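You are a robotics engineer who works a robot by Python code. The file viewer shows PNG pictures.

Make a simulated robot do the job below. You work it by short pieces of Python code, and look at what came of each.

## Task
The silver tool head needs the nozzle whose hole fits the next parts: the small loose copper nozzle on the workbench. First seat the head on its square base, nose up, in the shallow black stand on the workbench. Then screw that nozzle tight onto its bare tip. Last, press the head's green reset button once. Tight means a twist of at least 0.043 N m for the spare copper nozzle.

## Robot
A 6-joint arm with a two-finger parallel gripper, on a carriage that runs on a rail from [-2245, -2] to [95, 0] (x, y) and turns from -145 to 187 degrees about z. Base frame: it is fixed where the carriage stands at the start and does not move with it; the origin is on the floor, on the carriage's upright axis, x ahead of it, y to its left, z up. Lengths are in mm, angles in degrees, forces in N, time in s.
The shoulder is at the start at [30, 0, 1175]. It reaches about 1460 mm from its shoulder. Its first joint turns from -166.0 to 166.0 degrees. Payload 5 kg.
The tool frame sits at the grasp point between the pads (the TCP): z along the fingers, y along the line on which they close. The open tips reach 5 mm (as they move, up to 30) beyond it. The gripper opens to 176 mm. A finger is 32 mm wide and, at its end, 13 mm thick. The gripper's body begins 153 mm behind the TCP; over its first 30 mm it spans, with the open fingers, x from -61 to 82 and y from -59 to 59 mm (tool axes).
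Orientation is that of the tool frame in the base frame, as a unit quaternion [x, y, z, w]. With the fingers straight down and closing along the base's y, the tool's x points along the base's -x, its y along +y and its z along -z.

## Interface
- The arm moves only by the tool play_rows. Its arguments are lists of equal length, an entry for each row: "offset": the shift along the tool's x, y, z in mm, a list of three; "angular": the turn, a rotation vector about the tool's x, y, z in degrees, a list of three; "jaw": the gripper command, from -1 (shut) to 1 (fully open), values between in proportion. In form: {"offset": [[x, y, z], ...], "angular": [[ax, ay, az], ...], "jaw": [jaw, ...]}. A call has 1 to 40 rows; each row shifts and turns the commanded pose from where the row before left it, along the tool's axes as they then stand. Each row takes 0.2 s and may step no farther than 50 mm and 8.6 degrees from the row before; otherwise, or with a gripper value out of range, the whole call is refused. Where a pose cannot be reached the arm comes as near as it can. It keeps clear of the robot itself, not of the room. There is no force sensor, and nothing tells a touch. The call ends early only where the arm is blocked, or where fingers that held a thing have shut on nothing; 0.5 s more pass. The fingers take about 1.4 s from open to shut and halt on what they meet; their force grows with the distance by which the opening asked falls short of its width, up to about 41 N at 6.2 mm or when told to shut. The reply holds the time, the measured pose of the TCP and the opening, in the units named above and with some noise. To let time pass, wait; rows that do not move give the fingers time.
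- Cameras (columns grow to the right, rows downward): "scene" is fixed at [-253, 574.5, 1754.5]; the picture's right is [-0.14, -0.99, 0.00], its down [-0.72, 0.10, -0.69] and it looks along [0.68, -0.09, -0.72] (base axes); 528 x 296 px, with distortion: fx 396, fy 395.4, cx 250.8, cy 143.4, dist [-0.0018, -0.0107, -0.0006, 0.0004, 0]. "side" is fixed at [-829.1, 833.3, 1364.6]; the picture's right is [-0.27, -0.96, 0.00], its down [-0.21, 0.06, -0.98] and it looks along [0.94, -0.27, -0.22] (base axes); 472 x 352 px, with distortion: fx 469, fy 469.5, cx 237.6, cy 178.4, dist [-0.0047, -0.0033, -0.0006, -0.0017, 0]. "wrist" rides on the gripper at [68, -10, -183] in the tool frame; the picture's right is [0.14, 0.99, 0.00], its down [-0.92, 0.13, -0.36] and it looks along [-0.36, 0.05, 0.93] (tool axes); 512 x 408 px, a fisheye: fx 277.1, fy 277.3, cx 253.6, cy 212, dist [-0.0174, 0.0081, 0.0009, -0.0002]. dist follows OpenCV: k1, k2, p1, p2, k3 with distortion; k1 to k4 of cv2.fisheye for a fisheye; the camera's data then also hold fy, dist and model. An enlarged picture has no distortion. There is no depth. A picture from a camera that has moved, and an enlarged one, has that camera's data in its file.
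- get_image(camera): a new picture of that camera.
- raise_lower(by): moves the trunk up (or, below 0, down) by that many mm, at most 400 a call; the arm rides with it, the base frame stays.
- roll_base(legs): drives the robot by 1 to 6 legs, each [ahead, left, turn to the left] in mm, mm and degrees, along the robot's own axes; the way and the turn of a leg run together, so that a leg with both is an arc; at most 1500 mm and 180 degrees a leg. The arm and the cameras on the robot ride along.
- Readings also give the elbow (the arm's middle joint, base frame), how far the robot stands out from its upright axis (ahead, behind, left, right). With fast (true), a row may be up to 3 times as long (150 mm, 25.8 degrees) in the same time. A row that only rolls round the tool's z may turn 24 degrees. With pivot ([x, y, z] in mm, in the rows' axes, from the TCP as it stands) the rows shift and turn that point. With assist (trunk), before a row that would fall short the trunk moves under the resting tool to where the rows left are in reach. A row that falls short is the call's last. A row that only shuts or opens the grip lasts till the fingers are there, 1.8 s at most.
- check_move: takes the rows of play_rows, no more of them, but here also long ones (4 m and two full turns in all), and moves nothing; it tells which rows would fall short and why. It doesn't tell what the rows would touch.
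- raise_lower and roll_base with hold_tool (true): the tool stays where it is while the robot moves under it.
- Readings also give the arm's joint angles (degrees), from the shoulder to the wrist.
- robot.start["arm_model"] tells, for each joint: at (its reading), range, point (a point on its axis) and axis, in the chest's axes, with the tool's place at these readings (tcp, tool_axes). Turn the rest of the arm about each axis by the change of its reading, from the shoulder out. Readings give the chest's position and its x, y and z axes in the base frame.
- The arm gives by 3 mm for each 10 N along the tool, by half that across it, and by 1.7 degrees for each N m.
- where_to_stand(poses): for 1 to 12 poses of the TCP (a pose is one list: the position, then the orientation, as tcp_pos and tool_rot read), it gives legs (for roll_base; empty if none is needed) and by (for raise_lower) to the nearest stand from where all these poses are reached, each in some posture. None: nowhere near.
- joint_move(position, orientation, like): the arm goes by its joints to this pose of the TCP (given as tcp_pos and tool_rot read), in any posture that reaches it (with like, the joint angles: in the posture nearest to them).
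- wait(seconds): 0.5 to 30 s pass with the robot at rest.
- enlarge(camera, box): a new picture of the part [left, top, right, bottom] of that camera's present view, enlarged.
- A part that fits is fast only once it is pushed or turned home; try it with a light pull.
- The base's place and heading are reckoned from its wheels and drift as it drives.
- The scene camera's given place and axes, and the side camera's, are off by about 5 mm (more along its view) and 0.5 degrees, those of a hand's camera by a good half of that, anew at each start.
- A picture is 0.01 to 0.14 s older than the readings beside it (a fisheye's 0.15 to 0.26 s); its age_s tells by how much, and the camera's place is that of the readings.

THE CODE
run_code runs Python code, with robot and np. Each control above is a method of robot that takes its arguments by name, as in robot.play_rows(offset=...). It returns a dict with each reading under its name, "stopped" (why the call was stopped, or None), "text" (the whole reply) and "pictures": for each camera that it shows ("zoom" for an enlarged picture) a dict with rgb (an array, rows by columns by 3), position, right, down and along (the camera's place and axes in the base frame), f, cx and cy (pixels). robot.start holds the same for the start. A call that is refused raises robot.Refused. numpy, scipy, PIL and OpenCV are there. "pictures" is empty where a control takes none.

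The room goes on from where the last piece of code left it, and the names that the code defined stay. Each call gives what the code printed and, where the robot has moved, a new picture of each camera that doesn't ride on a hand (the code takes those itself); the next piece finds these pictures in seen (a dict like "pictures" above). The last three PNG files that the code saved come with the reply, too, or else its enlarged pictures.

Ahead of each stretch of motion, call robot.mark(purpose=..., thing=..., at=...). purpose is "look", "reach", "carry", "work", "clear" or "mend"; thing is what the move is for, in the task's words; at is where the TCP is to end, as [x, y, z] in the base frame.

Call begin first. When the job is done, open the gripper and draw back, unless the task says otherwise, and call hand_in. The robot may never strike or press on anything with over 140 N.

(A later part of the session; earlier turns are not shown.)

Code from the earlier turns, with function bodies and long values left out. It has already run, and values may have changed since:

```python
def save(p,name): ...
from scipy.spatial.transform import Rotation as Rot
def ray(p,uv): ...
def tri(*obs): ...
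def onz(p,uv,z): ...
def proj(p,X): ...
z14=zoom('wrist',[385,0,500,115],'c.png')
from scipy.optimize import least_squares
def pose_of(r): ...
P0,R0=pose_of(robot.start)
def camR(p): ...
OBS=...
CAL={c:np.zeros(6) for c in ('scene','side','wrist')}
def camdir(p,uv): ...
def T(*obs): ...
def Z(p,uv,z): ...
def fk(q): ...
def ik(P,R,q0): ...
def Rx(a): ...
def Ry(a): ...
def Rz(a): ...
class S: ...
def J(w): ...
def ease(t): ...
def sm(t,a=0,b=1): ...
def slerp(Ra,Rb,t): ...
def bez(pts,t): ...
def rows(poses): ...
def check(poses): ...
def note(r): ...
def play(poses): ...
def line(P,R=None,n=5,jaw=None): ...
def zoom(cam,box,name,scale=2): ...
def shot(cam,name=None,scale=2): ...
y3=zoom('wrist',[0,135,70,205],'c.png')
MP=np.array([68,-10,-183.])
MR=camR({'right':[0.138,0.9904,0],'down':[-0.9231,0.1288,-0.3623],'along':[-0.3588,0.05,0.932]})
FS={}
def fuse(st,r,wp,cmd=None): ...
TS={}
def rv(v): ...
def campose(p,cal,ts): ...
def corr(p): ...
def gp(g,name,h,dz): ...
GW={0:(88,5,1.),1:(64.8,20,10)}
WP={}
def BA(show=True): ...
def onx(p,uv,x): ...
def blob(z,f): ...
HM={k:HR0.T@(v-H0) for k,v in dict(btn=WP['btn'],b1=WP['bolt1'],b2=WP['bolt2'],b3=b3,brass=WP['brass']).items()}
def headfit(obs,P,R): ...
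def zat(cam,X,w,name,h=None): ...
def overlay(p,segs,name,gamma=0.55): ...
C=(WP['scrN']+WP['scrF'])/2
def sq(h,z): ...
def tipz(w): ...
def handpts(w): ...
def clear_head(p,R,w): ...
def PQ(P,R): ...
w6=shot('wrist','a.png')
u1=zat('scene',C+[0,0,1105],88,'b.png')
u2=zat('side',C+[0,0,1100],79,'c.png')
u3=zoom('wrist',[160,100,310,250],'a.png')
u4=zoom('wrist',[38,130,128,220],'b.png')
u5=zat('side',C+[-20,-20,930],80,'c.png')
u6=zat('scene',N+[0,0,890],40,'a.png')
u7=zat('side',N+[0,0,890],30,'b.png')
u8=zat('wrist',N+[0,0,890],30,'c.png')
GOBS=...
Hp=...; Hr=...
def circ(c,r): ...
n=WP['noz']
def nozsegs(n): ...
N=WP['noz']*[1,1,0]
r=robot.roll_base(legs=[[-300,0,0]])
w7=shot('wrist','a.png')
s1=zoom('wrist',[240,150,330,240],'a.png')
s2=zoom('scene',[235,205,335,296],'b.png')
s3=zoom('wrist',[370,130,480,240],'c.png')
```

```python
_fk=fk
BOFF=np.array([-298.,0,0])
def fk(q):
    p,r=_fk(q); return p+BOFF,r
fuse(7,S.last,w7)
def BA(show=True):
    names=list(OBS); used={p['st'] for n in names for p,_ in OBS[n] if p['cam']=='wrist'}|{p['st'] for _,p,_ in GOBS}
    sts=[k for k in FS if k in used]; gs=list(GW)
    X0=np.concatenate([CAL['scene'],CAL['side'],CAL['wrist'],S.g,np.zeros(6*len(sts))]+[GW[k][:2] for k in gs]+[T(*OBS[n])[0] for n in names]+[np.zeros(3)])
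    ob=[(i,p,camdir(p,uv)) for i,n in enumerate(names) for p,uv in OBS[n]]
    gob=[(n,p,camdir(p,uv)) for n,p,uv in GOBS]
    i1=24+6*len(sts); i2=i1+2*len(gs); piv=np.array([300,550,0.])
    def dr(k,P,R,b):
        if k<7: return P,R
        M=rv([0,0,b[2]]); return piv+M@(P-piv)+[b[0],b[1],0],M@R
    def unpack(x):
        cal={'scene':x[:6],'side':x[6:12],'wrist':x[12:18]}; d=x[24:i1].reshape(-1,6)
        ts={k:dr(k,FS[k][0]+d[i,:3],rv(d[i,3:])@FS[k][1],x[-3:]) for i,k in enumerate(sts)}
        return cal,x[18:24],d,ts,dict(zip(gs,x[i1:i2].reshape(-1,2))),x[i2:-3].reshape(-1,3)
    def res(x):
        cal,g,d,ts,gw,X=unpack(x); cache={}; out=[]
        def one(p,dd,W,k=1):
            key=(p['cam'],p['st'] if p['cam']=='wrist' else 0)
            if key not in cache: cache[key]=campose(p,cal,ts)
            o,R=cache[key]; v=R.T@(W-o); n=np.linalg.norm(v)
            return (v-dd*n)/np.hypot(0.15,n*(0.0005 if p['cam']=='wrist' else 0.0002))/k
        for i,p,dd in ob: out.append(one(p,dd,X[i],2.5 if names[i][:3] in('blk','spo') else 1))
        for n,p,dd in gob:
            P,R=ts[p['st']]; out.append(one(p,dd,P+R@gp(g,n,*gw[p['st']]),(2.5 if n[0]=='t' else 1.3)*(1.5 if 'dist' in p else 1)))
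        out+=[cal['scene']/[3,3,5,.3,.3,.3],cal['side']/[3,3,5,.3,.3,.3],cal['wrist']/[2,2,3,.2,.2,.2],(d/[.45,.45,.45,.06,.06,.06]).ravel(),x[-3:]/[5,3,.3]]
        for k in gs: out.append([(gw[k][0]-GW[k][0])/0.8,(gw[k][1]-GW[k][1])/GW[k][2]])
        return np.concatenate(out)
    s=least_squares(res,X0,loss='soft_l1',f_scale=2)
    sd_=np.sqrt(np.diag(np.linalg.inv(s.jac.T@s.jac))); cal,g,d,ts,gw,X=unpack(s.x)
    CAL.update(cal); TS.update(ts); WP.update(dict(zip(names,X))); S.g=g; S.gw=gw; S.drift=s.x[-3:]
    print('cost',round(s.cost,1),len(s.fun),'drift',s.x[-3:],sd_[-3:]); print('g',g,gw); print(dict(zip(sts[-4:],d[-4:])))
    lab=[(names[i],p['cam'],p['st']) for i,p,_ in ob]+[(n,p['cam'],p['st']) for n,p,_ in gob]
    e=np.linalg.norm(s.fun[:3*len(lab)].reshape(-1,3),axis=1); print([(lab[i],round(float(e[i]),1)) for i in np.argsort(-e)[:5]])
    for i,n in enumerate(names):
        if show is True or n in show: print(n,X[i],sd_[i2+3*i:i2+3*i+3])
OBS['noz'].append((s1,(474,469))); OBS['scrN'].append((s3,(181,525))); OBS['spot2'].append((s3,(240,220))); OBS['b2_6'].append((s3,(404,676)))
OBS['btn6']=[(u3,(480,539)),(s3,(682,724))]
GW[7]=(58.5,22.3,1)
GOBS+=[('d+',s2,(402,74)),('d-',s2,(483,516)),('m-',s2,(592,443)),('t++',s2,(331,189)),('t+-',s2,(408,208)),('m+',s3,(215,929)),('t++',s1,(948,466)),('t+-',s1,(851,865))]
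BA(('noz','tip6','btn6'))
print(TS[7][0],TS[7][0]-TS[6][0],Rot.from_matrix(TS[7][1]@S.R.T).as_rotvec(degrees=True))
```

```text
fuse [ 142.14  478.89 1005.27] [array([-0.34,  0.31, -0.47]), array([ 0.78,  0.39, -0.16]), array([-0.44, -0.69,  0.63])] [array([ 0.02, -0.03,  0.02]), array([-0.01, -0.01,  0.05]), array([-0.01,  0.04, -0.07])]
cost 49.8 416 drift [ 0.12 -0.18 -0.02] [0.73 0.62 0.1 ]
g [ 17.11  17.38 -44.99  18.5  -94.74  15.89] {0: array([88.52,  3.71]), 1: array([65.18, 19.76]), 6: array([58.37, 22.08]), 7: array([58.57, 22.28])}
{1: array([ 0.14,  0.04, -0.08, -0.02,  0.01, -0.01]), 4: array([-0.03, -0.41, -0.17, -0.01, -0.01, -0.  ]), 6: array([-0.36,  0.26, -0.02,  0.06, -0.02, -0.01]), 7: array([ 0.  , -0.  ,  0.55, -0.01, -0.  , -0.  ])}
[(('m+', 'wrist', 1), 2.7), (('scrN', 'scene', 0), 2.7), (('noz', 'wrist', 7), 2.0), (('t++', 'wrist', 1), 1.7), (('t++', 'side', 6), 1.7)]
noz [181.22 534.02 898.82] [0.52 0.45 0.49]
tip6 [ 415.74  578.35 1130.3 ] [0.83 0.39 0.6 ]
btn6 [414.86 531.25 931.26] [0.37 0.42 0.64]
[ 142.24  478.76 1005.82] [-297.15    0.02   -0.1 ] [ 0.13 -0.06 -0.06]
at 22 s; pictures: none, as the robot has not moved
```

```python
S.P=TS[7][0].copy(); S.R=rv([0.13,0,-0.03])@S.R
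N=WP['noz']*[1,1,0]
Pn=N+[0,0,936]
ctrl=[S.P,S.P+[30,40,-10],Pn+[0,0,45],Pn]
path=[(bez(ctrl,ease(t)),slerp(S.R,R0,ease(t)),J(22)) for t in np.linspace(0,1,19)[1:]]
rw=rows(path); c=robot.check_move(**rw)['text']; print(c, np.linalg.norm(rw['angular'],axis=1).max())
if c.startswith('every'):
    robot.mark(purpose='reach',thing='small loose copper nozzle',at=(N+[0,0,912]).tolist())
    r=play(path); w8=shot('wrist'); fuse(S.n,r,w8)
    s4=zat('wrist',N+[0,0,915],110,'a.png')
    s5=zat('scene',N+[0,0,925],88,'b.png')
    s6=zat('side',N+[0,0,930],70,'c.png')
```

```text
every row is in reach 8.27055288357435
st 8 t 26.1 stopped None pos [180.9 534.5 935.1] err [-0.32  0.48 -0.9 ] rot err [ 0.   -0.11  0.11] w 22.3 q [-49.9, 37.8, 0.0, 113.8, -0.1, 28.3, 49.8]
fuse [180.76 534.11 934.95] [array([0.14, 0.39, 0.15]), array([-0.93,  0.23, -0.58]), array([ 0.79, -0.62,  0.43])] [array([-0.03, -0.02, -0.07]), array([0.02, 0.04, 0.05]), array([ 0.01, -0.01,  0.02])]
at 26 s; pictures: scene, side, a.png, b.png, c.png
```

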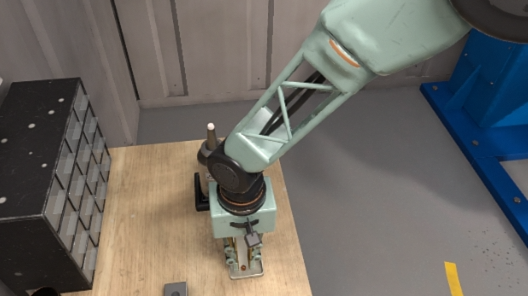

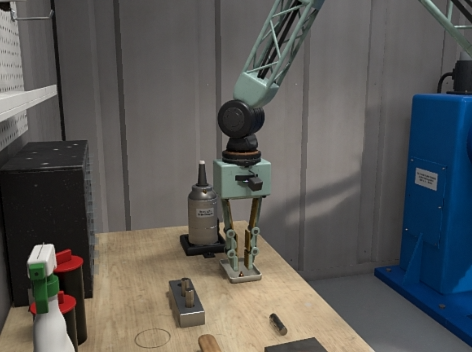

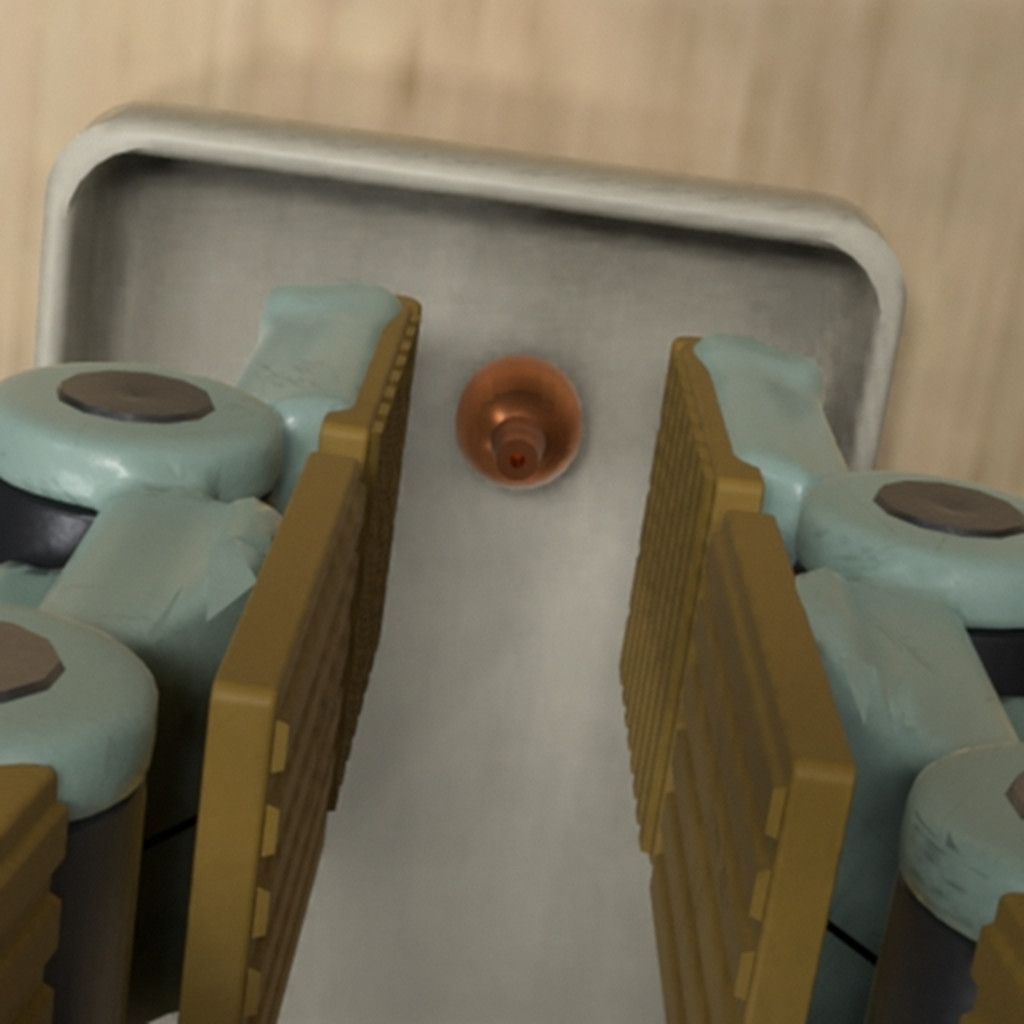

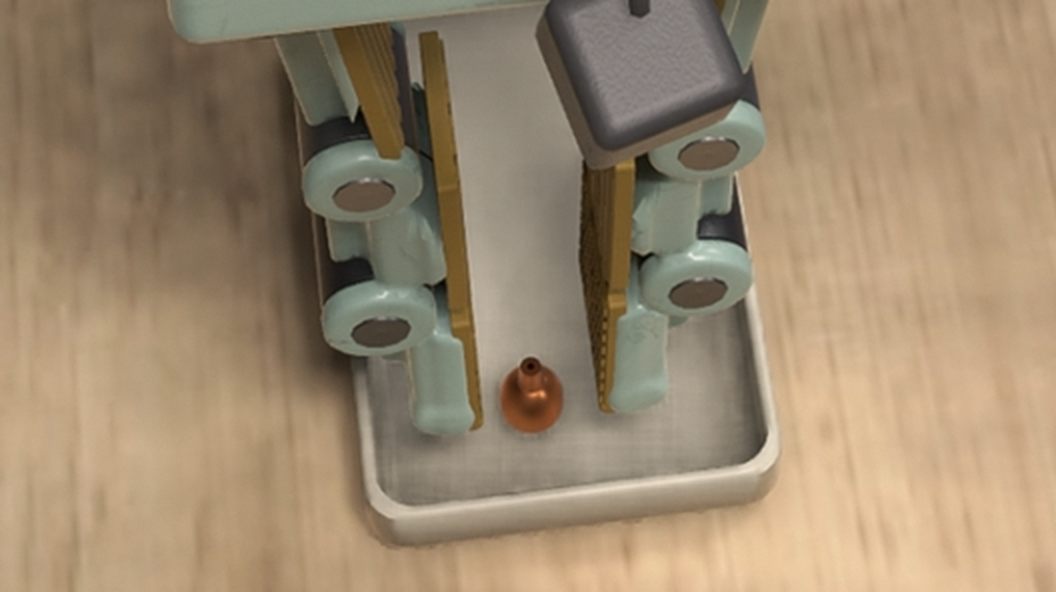

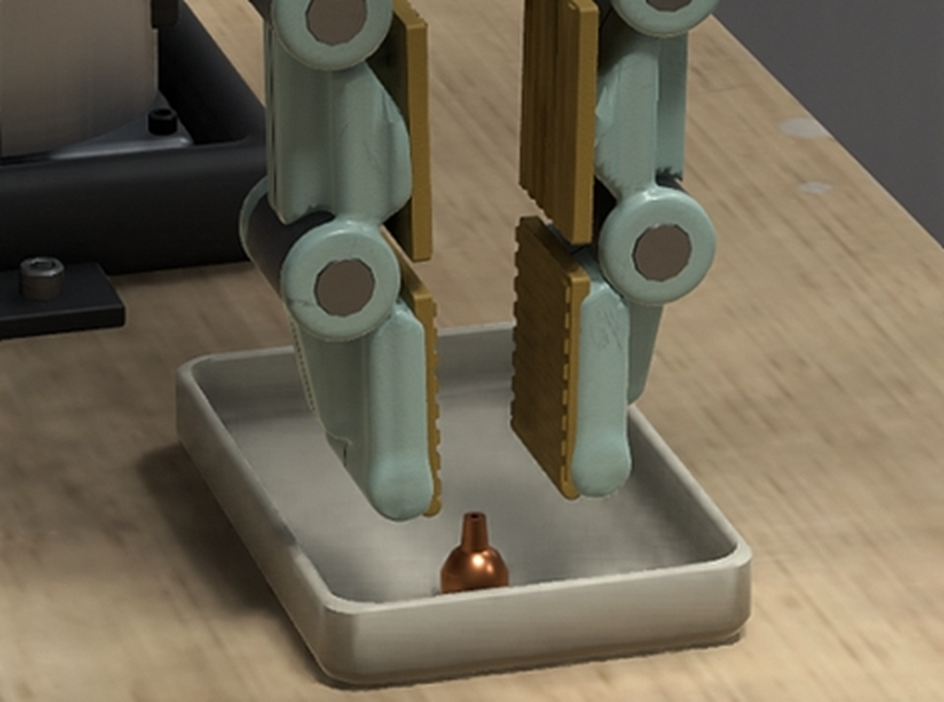

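```python
OBS['noz'].append((s4,(517,460)))
GW[8]=(11.5,27,5)
GOBS+=[('d-',s4,(136,396)),('d+',s4,(951,508)),('d+',s5,(381,332)),('d-',s5,(697,293)),('m+',s5,(362,195)),('m-',s5,(708,154)),('d+',s6,(344,287)),('d-',s6,(662,251)),
('t++',s6,(440,516)),('t-+',s6,(564,498)),('t--',s6,(511,427)),('t++',s5,(482,428)),('t-+',s5,(600,411)),('t++',s4,(672,339)),('t-+',s4,(420,299)),('t+-',s4,(619,665))]
BA(('noz','tip6','btn6'))
P,R=TS[8]; print(P,P-S.P,'noz in tool',R.T@(WP['noz']-P))
print('tip bottom',T((s6,(402,521)),(s5,(443,434))),T((s6,(602,497)),(s5,(638,410))), onx(s6,(402,521),P[0]-15.5),onx(s6,(432,516),P[0]-15.9),onx(s6,(571,499),P[0]-15.9))
def nozsegs(n): return [(circ(n,1.9),(0,255,0)),(circ(n-[0,0,11.3],6.2),(0,0,255)),(circ(n-[0,0,15],6.2),(255,0,0))]
for p,f in ((u8,'a.png'),(y3,'b.png')): overlay(p,nozsegs(WP['noz']),f,1)
```

```text
cost 58.7 475 drift [ 0.33 -0.18 -0.  ] [0.62 0.51 0.09]
g [ 17.1   17.51 -44.84  18.71 -94.6   15.84] {0: array([88.43,  3.61]), 1: array([65.1 , 19.71]), 6: array([58.26, 22.02]), 7: array([58.51, 22.37]), 8: array([11.44, 27.43])}
{4: array([-0.05, -0.39, -0.16, -0.01, -0.01, -0.  ]), 6: array([-0.37,  0.25,  0.01,  0.06, -0.03, -0.  ]), 7: array([-0.09,  0.07,  0.31, -0.02, -0.  , -0.01]), 8: array([ 0.09, -0.08,  0.15,  0.02,  0.01,  0.01])}
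[(('m+', 'wrist', 1), 2.8), (('noz', 'wrist', 8), 2.7), (('scrN', 'scene', 0), 2.5), (('noz', 'wrist', 7), 2.1), (('t++', 'side', 6), 1.8)]
noz [181.38 533.84 898.81] [0.51 0.44 0.46]
tip6 [ 415.35  578.45 1130.38] [0.77 0.39 0.58]
btn6 [414.9  531.2  931.29] [0.37 0.42 0.62]
[181.18 533.86 935.1 ] [-0.04 -0.16 -0.9 ] noz in tool [-0.15 -0.06 36.3 ]
tip bottom (array([165.47, 552.08, 906.85]), [0.1, 0.1]) (array([165.55, 515.1 , 906.82]), [0.0, 0.0]) [165.68 551.91 906.72] [165.28 546.54 907.17] [165.28 520.93 907.26]
at 26 s; pictures: a.png, b.png
```

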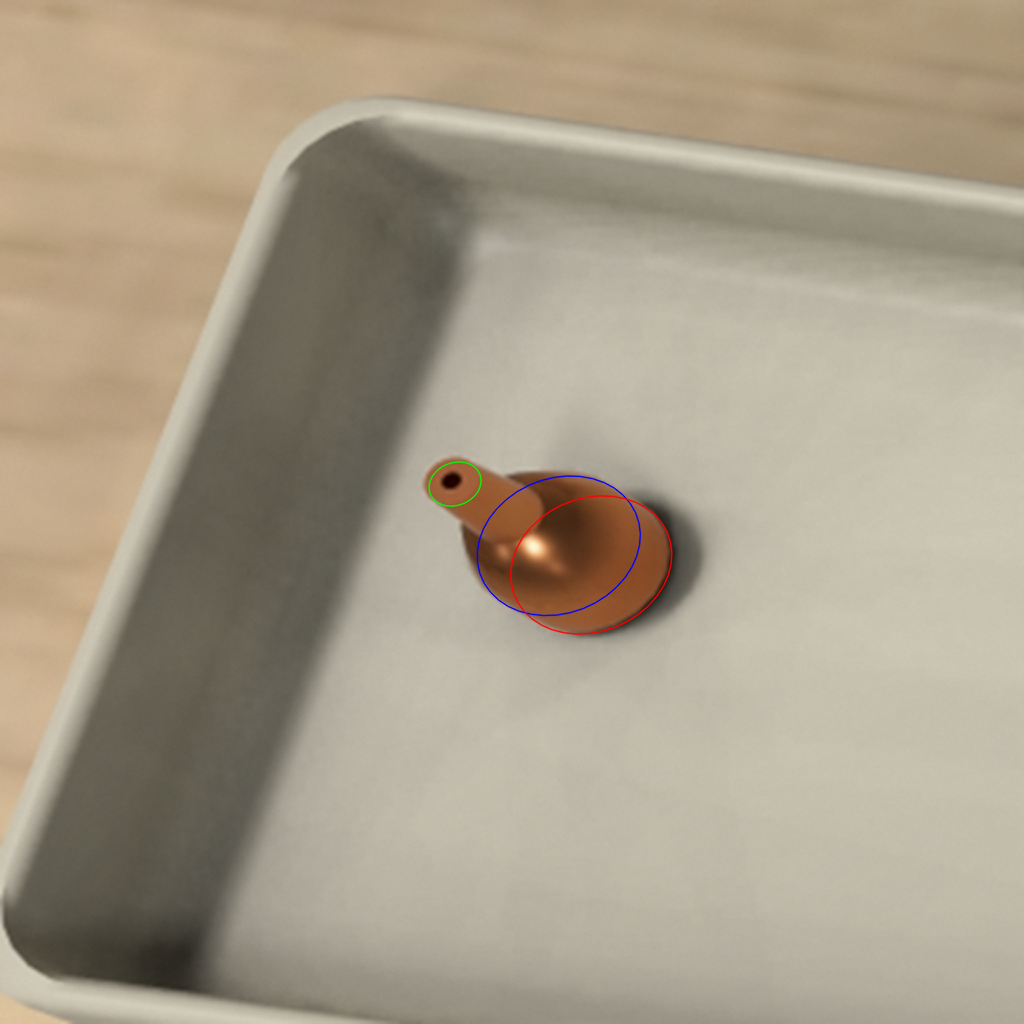

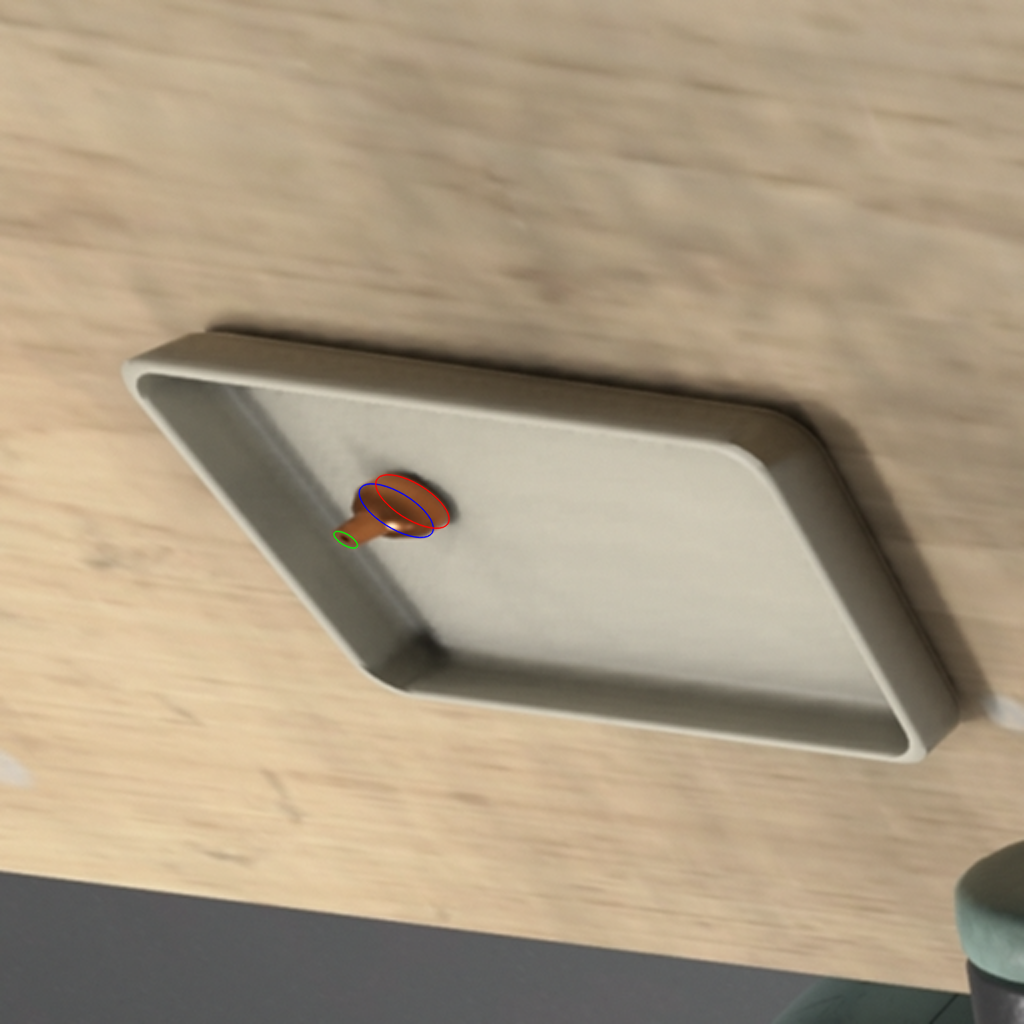

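```python
S.P=TS[8][0].copy()
Pk=np.array([181.35,533.85,935.1-22.8])
robot.mark(purpose='reach',thing='small loose copper nozzle',at=Pk.tolist())
r=play(line(Pk,n=5)+[(Pk,R0,J(8.5))]); w9=shot('wrist'); fuse(S.n,r,w9)
t1=zoom('wrist',[220,155,290,225],'a.png')
t2=zat('scene',N+[0,0,900],70,'b.png')
t3=zat('side',N+[0,0,910],60,'c.png')
```

```text
st 9 t 27.9 stopped None pos [180.  534.1 914.1] err [-1.35  0.25  1.8 ] rot err [ 0.   -0.11  0.11] w 12.4 q [-49.9, 39.5, 0.0, 114.2, -0.2, 26.3, 50.1]
fuse [179.99 533.86 913.56] [array([0.01, 0.24, 0.54]), array([-1.15,  0.98,  0.12]), array([ 1.15, -1.22, -0.65])] [array([ 0.04, -0.03,  0.05]), array([-0.04,  0.01,  0.02]), array([-0.01,  0.02, -0.07])]
at 28 s; pictures: scene, side, a.png, b.png, c.png
```

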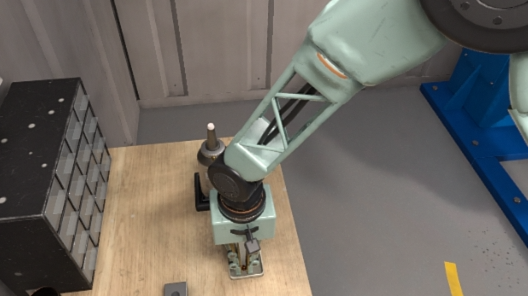

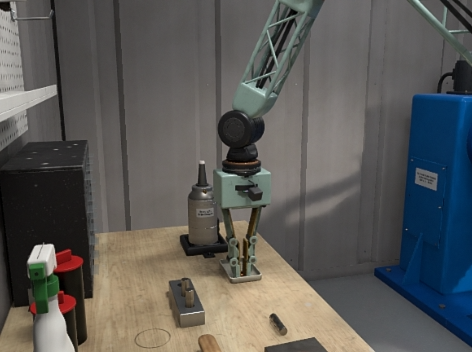

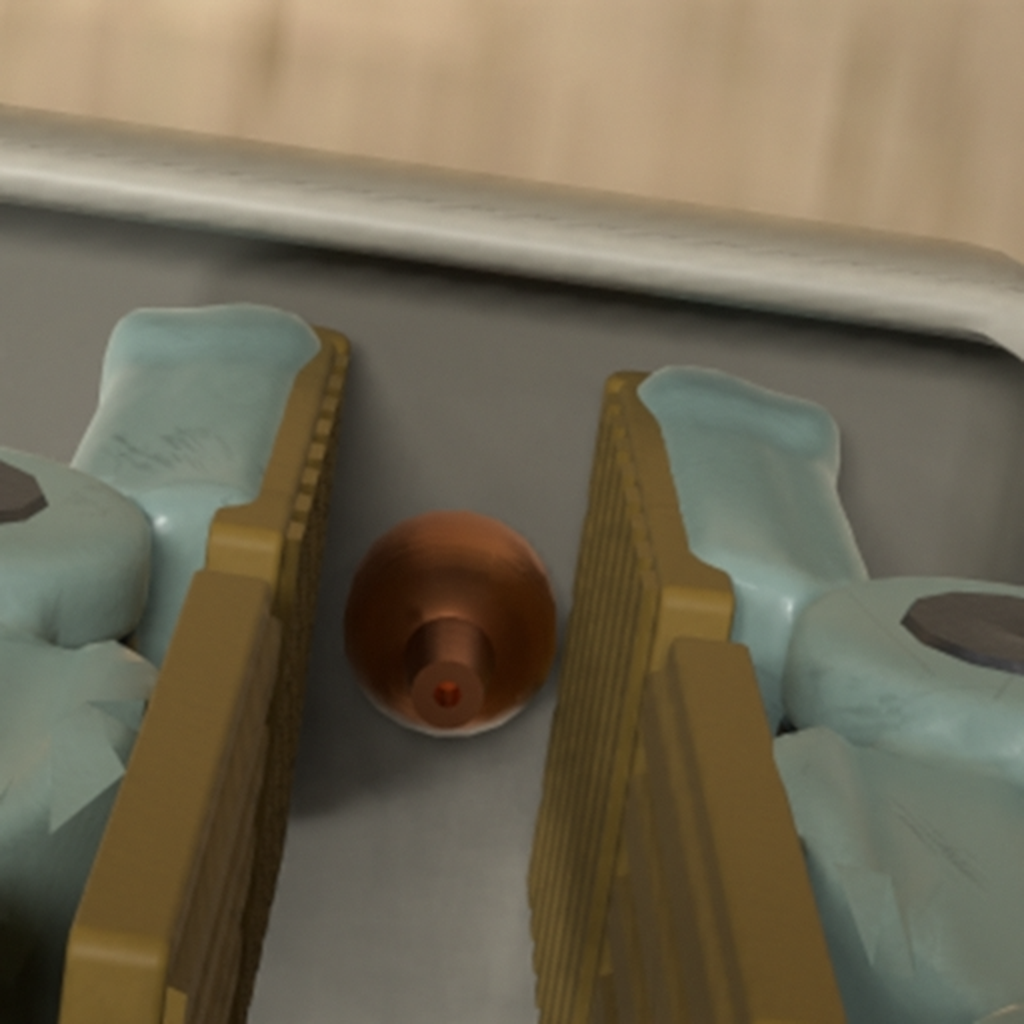

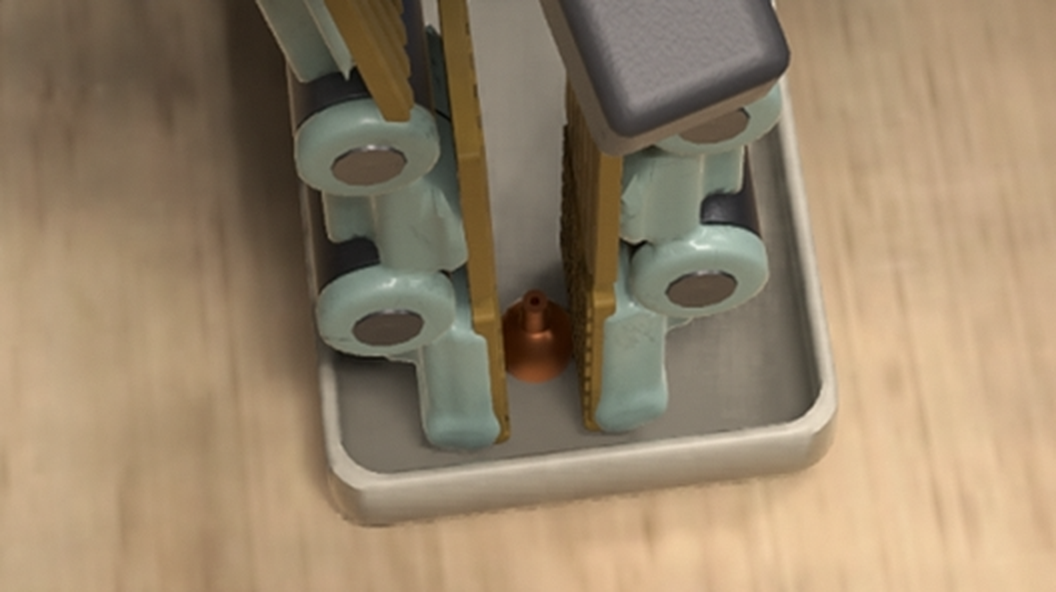

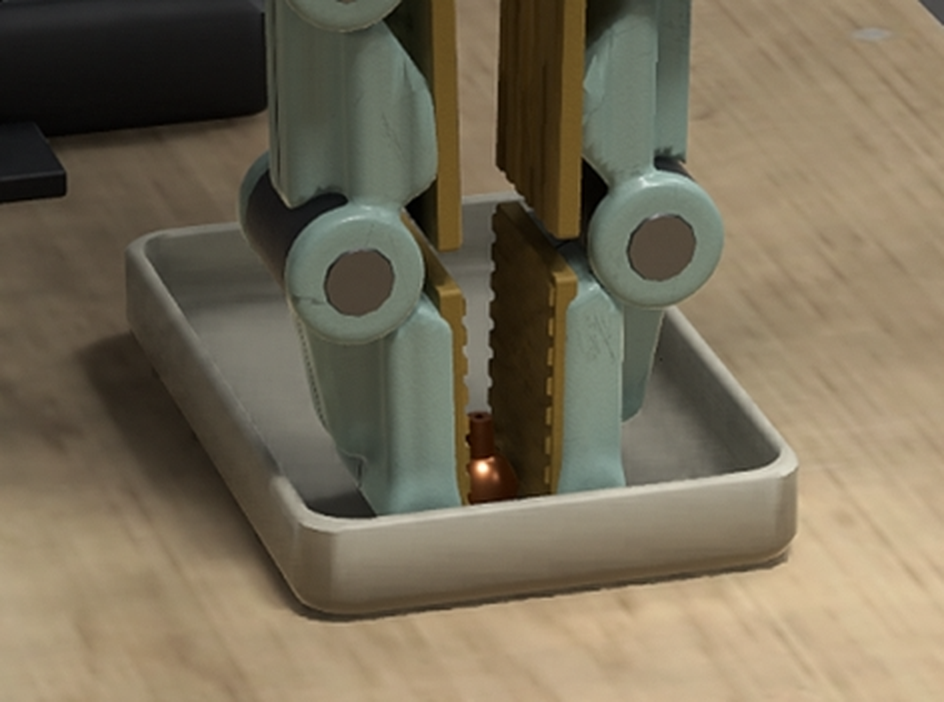

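```python
t1=zoom('wrist',[205,150,301,246],'a.png')
t2=zat('scene',N+[0,0,900],50,'b.png')
print(T((t2,proj(corr(t2),WP['noz'])[0]),(t3,(479,415))))
P,R=TS[9]
for nme,uv in (('d+',(360,283)),('d-',(662,247))): print(nme,onx(t3,uv,P[0]+0.3-17.1))
print(onx(s6,(344,287),181.18-17.1),onx(s6,(662,251),181.18-17.1))
```

```text
(array([180.99, 533.62, 899.36]), [0.3, 0.3])
d+ [163.19 557.14 930.93]
d- [163.19 509.76 931.19]
[164.08 562.72 952.3 ] [164.08 504.71 952.58]
at 28 s; pictures: a.png, b.png
```

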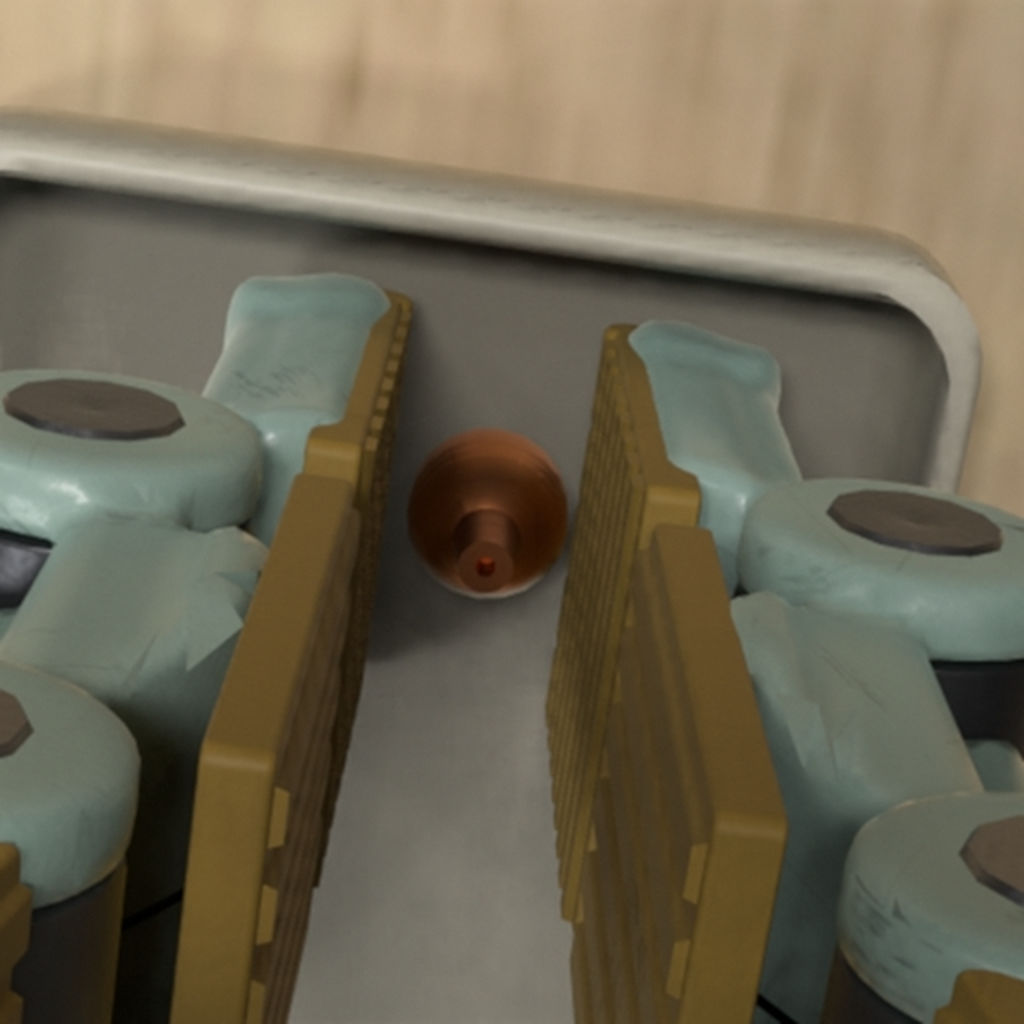

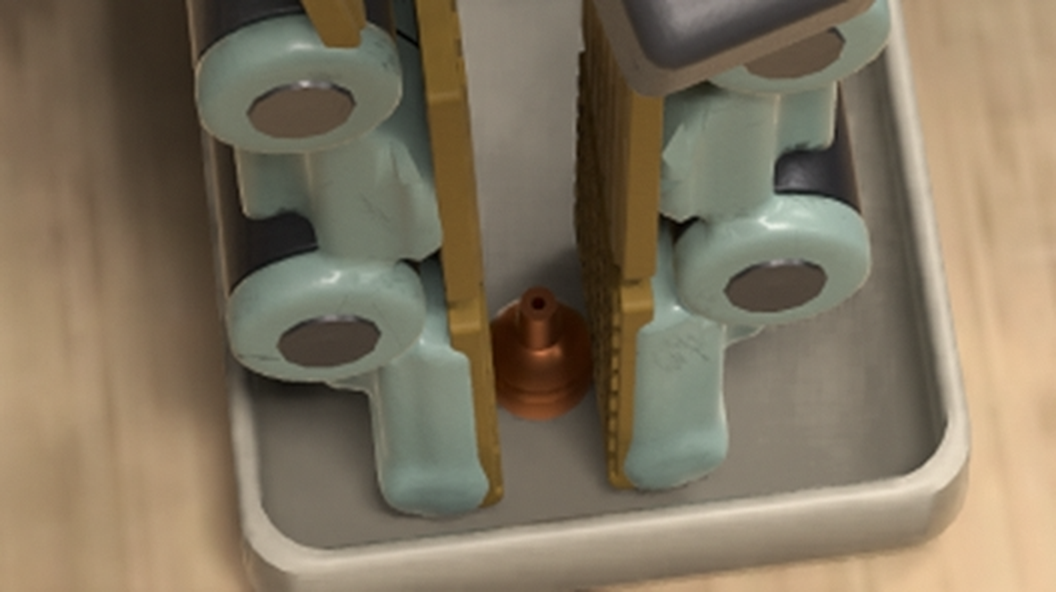

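```python
def tray_(p,uv):
    d=camdir(p,uv); c=CAL['wrist']; return MP+MR@c[:3], MR@rv(c[3:])@d
def tz(p,uv,z):
    o,d=tray_(p,uv); return o+d*(z-o[2])/d[2]
print(t1['age_s'],t2['age_s'],t3['age_s'])
print('knuckles',tz(t1,(94,409),-18.1),tz(t1,(914,522),-18.1),'tips',tz(t1,(412,297),26.7),tz(t1,(605,325),26.7),'noz',tz(t1,(486,566),14.3))
print('scene knuckles',onx(t2,(329,340),163.2),onx(t2,(775,286),163.2),'tips',onx(t2,(503,501),164.5),onx(t2,(610,487),164.5))
```

```text
0.201 0.069 0.056
knuckles [ 17.16 -25.13 -18.1 ] [ 17.19  25.22 -18.1 ] tips [15.66 -7.28 26.7 ] [15.61  7.46 26.7 ] noz [-0.52  0.79 14.3 ]
scene knuckles [163.2  557.04 931.42] [163.2  509.76 931.39] tips [164.5  539.16 886.98] [164.5  527.39 887.17]
at 28 s; pictures: none, as the robot has not moved
```

```python
TIP=WP['tip6'].copy()
Po=TIP+[0,0,29.3+15]
ctrl=[S.P,S.P+[0,0,150],S.P+[0,0,300],Po+[-50,-10,70],Po]
path=[(bez(ctrl,ease(t)),Rz(180*(lambda u:(np.interp(u,np.linspace(0,1,200),np.cumsum(np.minimum(1,np.minimum(np.linspace(0,1,200),np.linspace(1,0,200))/0.18))/np.sum(np.minimum(1,np.minimum(np.linspace(0,1,200),np.linspace(1,0,200))/0.18)))))(np.clip((t-0.14)/0.86,0,1)))@R0,S.jaw) for t in np.linspace(0,1,32)[1:]]
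q=S.last['joint angles']
for p,R,j in path[::2]: q=ik(p,R,q); print(p,q,clear_head(p,R,12))
rw=rows(path); c=robot.check_move(**rw)['text']; print(c, np.linalg.norm(rw['angular'],axis=1).max(),np.linalg.norm(rw['offset'],axis=1).max())
if c.startswith('every') and min(clear_head(p,R,12)[0] for p,R,j in path)>12:
    robot.mark(purpose='carry',thing='small loose copper nozzle',at=(TIP+[0,0,29]).tolist())
    r=play(path); w10=shot('wrist'); fuse(S.n,r,w10)
    t4=zoom('wrist',[205,140,301,236],'a.png')
    t5=zat('scene',TIP+[0,0,25],80,'b.png')
    t6=zat('side',TIP+[0,0,25],60,'c.png')
```

```text
[181.35 533.85 913.84] [-49.91  39.48   0.   114.04   0.    26.48  49.91] (135.8, 887)
[181.36 533.85 926.05] [-49.91  38.54   0.   113.86   0.    27.6   49.91] (139.2, 899)
[181.52 533.88 949.88] [-49.9   36.76   0.   113.4    0.    29.84  49.45] (148.5, 923)
[182.54 534.07 983.87] [-49.85  34.35   0.   112.48   0.    33.18  43.47] (163.2, 957)
[ 186.01  534.73 1025.42] [-49.66  31.68   0.   110.83   0.    37.5   30.5 ] (164.5, 998)
[ 194.4   536.31 1070.69] [-49.23  29.27   0.   108.17   0.    42.56  13.6 ] (156.9, 1043)
[ 210.17  539.28 1114.98] [-48.44  27.65   0.   104.4    0.    47.96  -3.66] (149.5, 1088)
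[ 234.58  543.89 1153.53] [-47.26  27.2    0.    99.6    0.    53.21 -21.3 ] (133.5, 1126)
[ 266.64  549.95 1182.55] [-45.81  28.     0.    94.12   0.    57.89 -39.22] (109.0, 1155)
[ 302.97  556.84 1200.02] [-44.28  29.81   0.    88.47   0.    61.72 -57.22] (89.2, 1173)
[ 338.72  563.64 1206.16] [-42.89  32.19   0.    83.29   0.    64.53 -75.08] (64.7, 1179)
[ 369.29  569.49 1203.21] [-41.78  34.6    0.    79.12   0.    66.29 -92.65] (46.0, 1176)
[ 391.85  573.84 1194.8 ] [ -41.01   36.63    0.     76.29    0.     67.09 -109.89] (36.6, 1168)
[ 406.01  576.6  1185.01] [ -40.55   38.06    0.     74.74    0.     67.21 -126.18] (26.8, 1158)
[ 413.22  578.02 1177.48] [ -40.31   38.87    0.     74.09    0.     67.04 -136.48] (19.3, 1150)
[ 415.35  578.45 1174.68] [ -40.25   39.13    0.     73.93    0.     66.94 -139.75] (16.5, 1147)
would fall short: row 11, 12, 13, 14, 15, 16, 17 (row 11: the arm would meet the robot's body; short by 11.0 mm and 4.0 degrees; another posture of the arm reaches the last pose; with assist the robot looks for a place from which the rows are in reach) 8.234 23.622185377310036
at 28 s; pictures: scene, side
```

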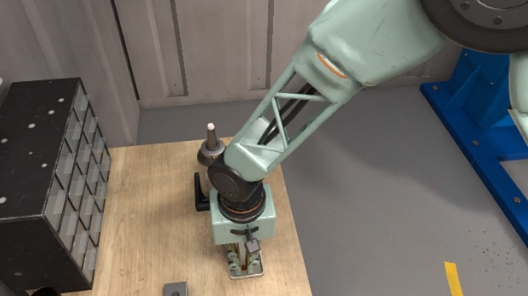

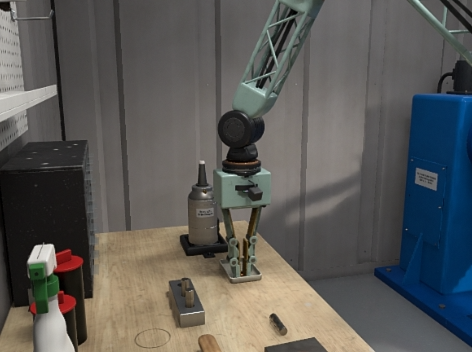

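```python
def trap(t,a=0.18):
    t=float(np.clip(t,0,1)); v=1/(1-a)
    return v*t*t/(2*a) if t<a else (1-v*(1-t)**2/(2*a) if t>1-a else v*(t-a/2))
ctrl=[S.P,S.P+[0,0,85],np.array([275,565,1075.]),Po+[-70,-5,85],Po]
path=[(bez(ctrl,ease(t)),Rz(180*trap((t-0.19)/0.81,0.14))@R0,S.jaw) for t in np.linspace(0,1,32)[1:]]
q=S.last['joint angles']
for p,R,j in path[::2]: q=ik(p,R,q); print(p,q,clear_head(p,R,12))
rw=rows(path); c=robot.check_move(**rw)['text']; print(c, np.linalg.norm(rw['angular'],axis=1).max(),np.linalg.norm(rw['offset'],axis=1).max())
if c.startswith('every') and min(clear_head(p,R,12)[0] for p,R,j in path)>12:
    robot.mark(purpose='carry',thing='small loose copper nozzle',at=(TIP+[0,0,29]).tolist())
    r=play(path); w10=shot('wrist'); fuse(S.n,r,w10)
    t4=zoom('wrist',[205,140,301,236],'a.png')
    t5=zat('scene',TIP+[0,0,25],80,'b.png')
    t6=zat('side',TIP+[0,0,25],60,'c.png')
```

```text
[181.35 533.85 913.17] [-49.91  39.53   0.   114.05   0.    26.42  49.91] (135.7, 886)
[181.64 533.95 920.08] [-49.9   39.01   0.   113.91   0.    27.08  49.9 ] (137.1, 893)
[183.45 534.54 933.59] [-49.81  38.07   0.   113.48   0.    28.46  49.82] (139.7, 906)
[188.73 536.21 953.37] [-49.57  36.85   0.   112.46   0.    30.7   48.12] (144.1, 926)
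[199.27 539.41 979.23] [-49.1   35.52   0.   110.59   0.    33.89  37.63] (146.0, 952)
[ 215.95  544.21 1011.01] [-48.35  34.26   0.   107.68   0.    38.07  20.41] (123.2, 984)
[ 238.38  550.2  1047.91] [-47.37  33.23   0.   103.69   0.    43.08   2.76] (104.7, 1021)
[ 265.02  556.63 1087.79] [-46.24  32.61   0.    98.77   0.    48.62 -15.04] (84.1, 1061)
[ 293.69  562.72 1126.82] [-45.05  32.53   0.    93.27   0.    54.2  -32.9 ] (71.5, 1100)
[ 322.14  567.87 1160.1 ] [-43.9   33.03   0.    87.74   0.    59.23 -50.72] (50.1, 1133)
[ 348.52  571.81 1183.17] [-42.84  34.03   0.    82.8    0.    63.18 -68.45] (41.5, 1156)
[ 371.49  574.59 1193.8 ] [-41.94  35.33   0.    78.93   0.    65.75 -86.02] (36.2, 1167)
[ 390.18  576.44 1193.21] [ -41.21   36.72    0.     76.32    0.     66.96 -103.42] (35.0, 1166)
[ 403.99  577.6  1185.9 ] [ -40.68   37.95    0.     74.84    0.     67.22 -120.63] (27.7, 1159)
[ 412.48  578.24 1177.99] [ -40.35   38.82    0.     74.13    0.     67.05 -134.9 ] (19.8, 1151)
[ 415.35  578.45 1174.68] [ -40.25   39.13    0.     73.93    0.     66.94 -139.75] (16.5, 1147)
every row is in reach 8.335 24.675567247785818
st 10 t 34.6 stopped None pos [ 415.   580.3 1175. ] err [-0.35  1.85  0.32] rot err [-0.   -0.11  0.11] w 12.4 q [-40.3, 39.1, 0.0, 73.9, -0.1, 66.9, -139.6]
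fuse [ 414.88  579.72 1175.2 ] [array([ 0.12,  0.58, -0.2 ]), array([-0.78,  0.14, -0.06]), array([ 0.66, -0.72,  0.26])] [array([0.04, 0.02, 0.07]), array([-0.07, -0.02,  0.02]), array([ 0.04, -0.  , -0.1 ])]
at 35 s; pictures: scene, side, a.png, b.png, c.png
```

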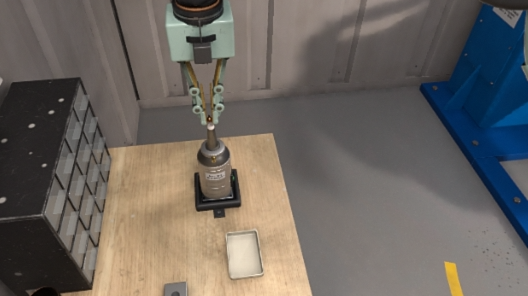

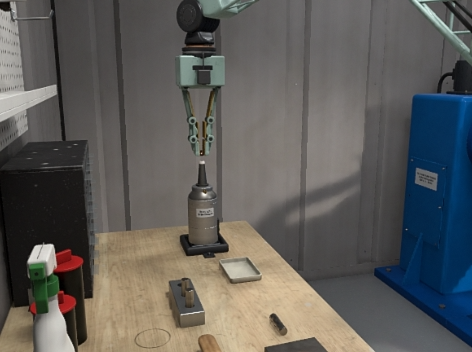

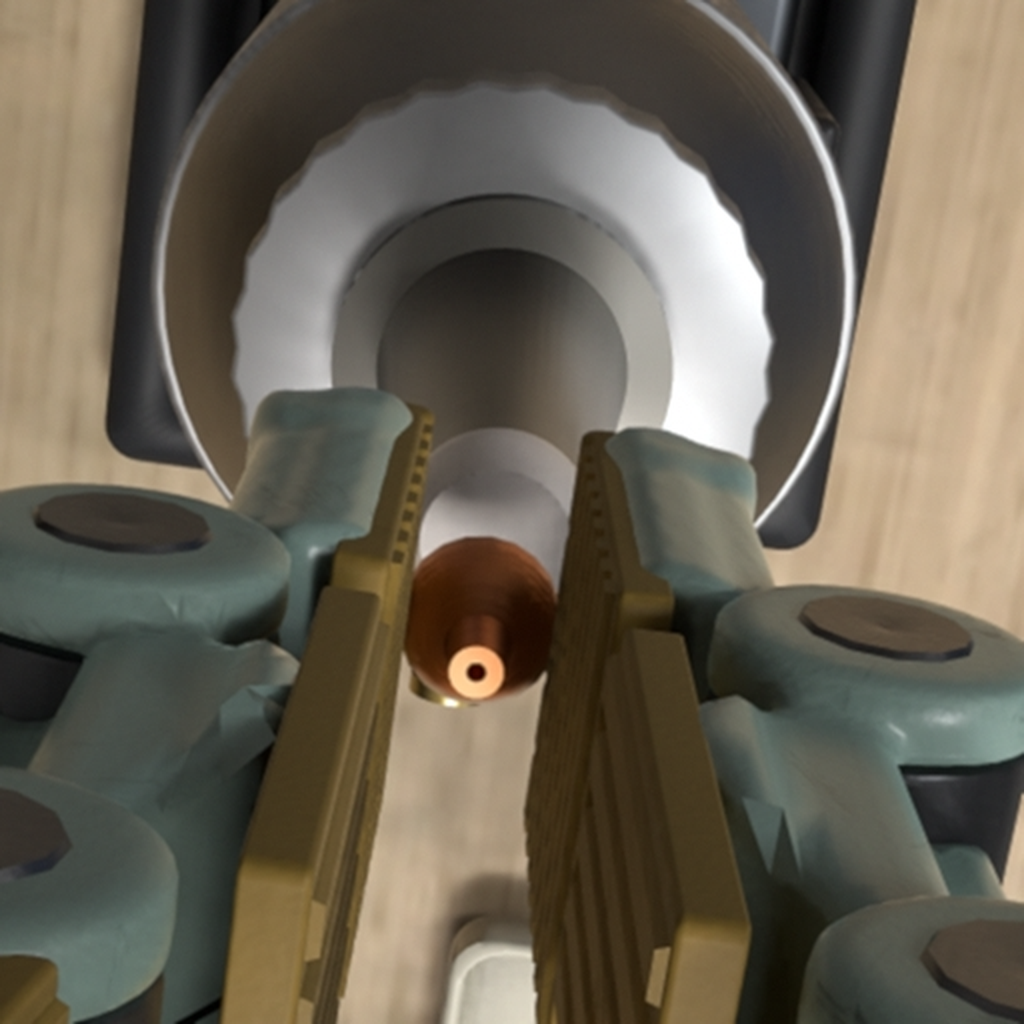

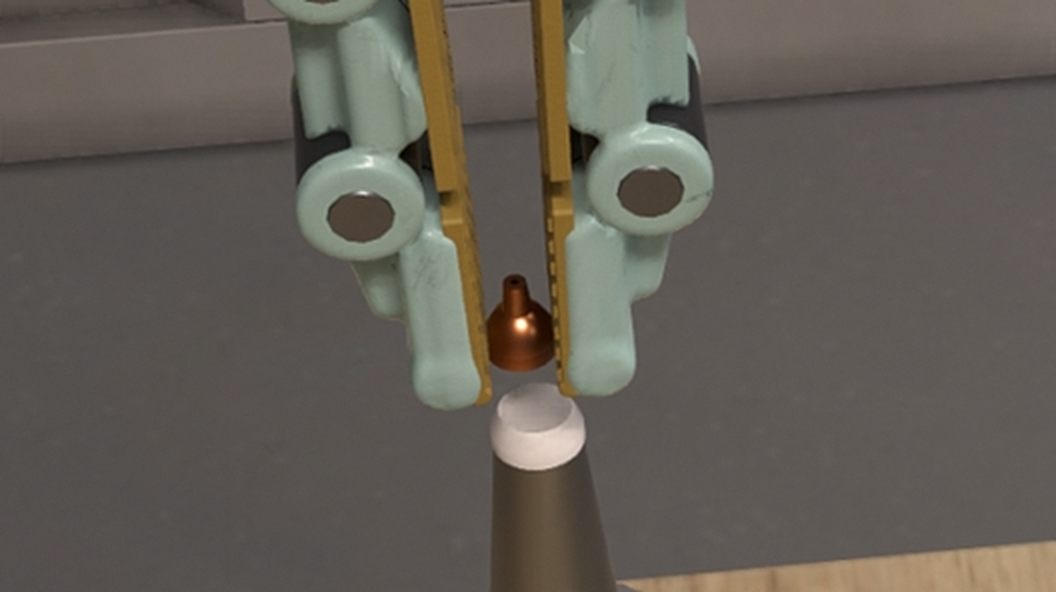

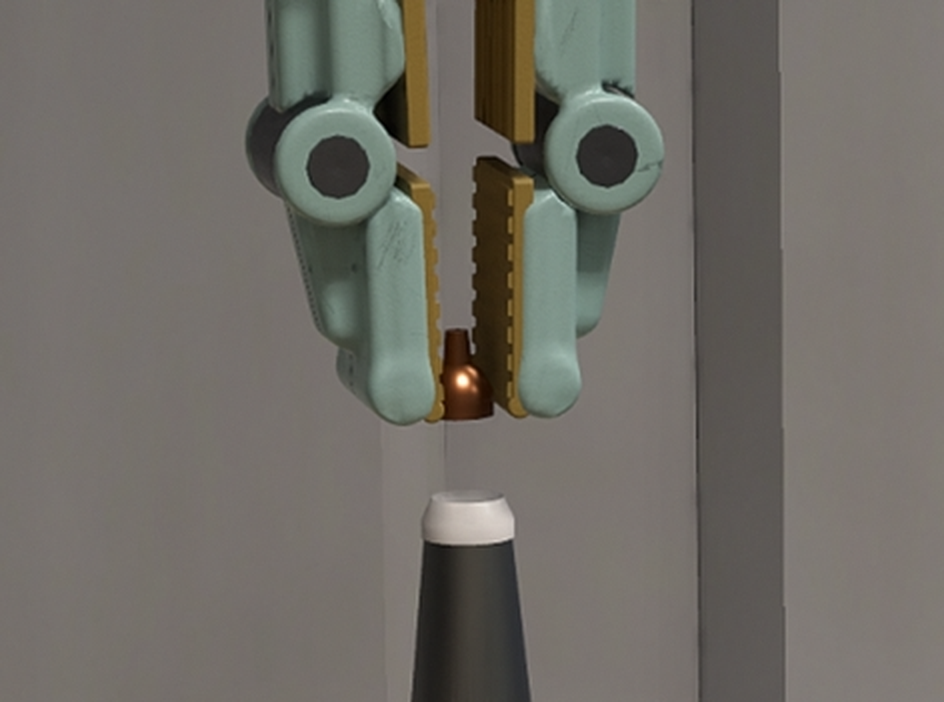

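```python
t7=zoom('wrist',[230,172,274,216],'a.png')
t8=zat('scene',TIP+[0,0,14],46,'b.png')
t9=zat('side',TIP+[0,0,14],26,'c.png')
```

```text
at 35 s; pictures: a.png, b.png, c.png
```

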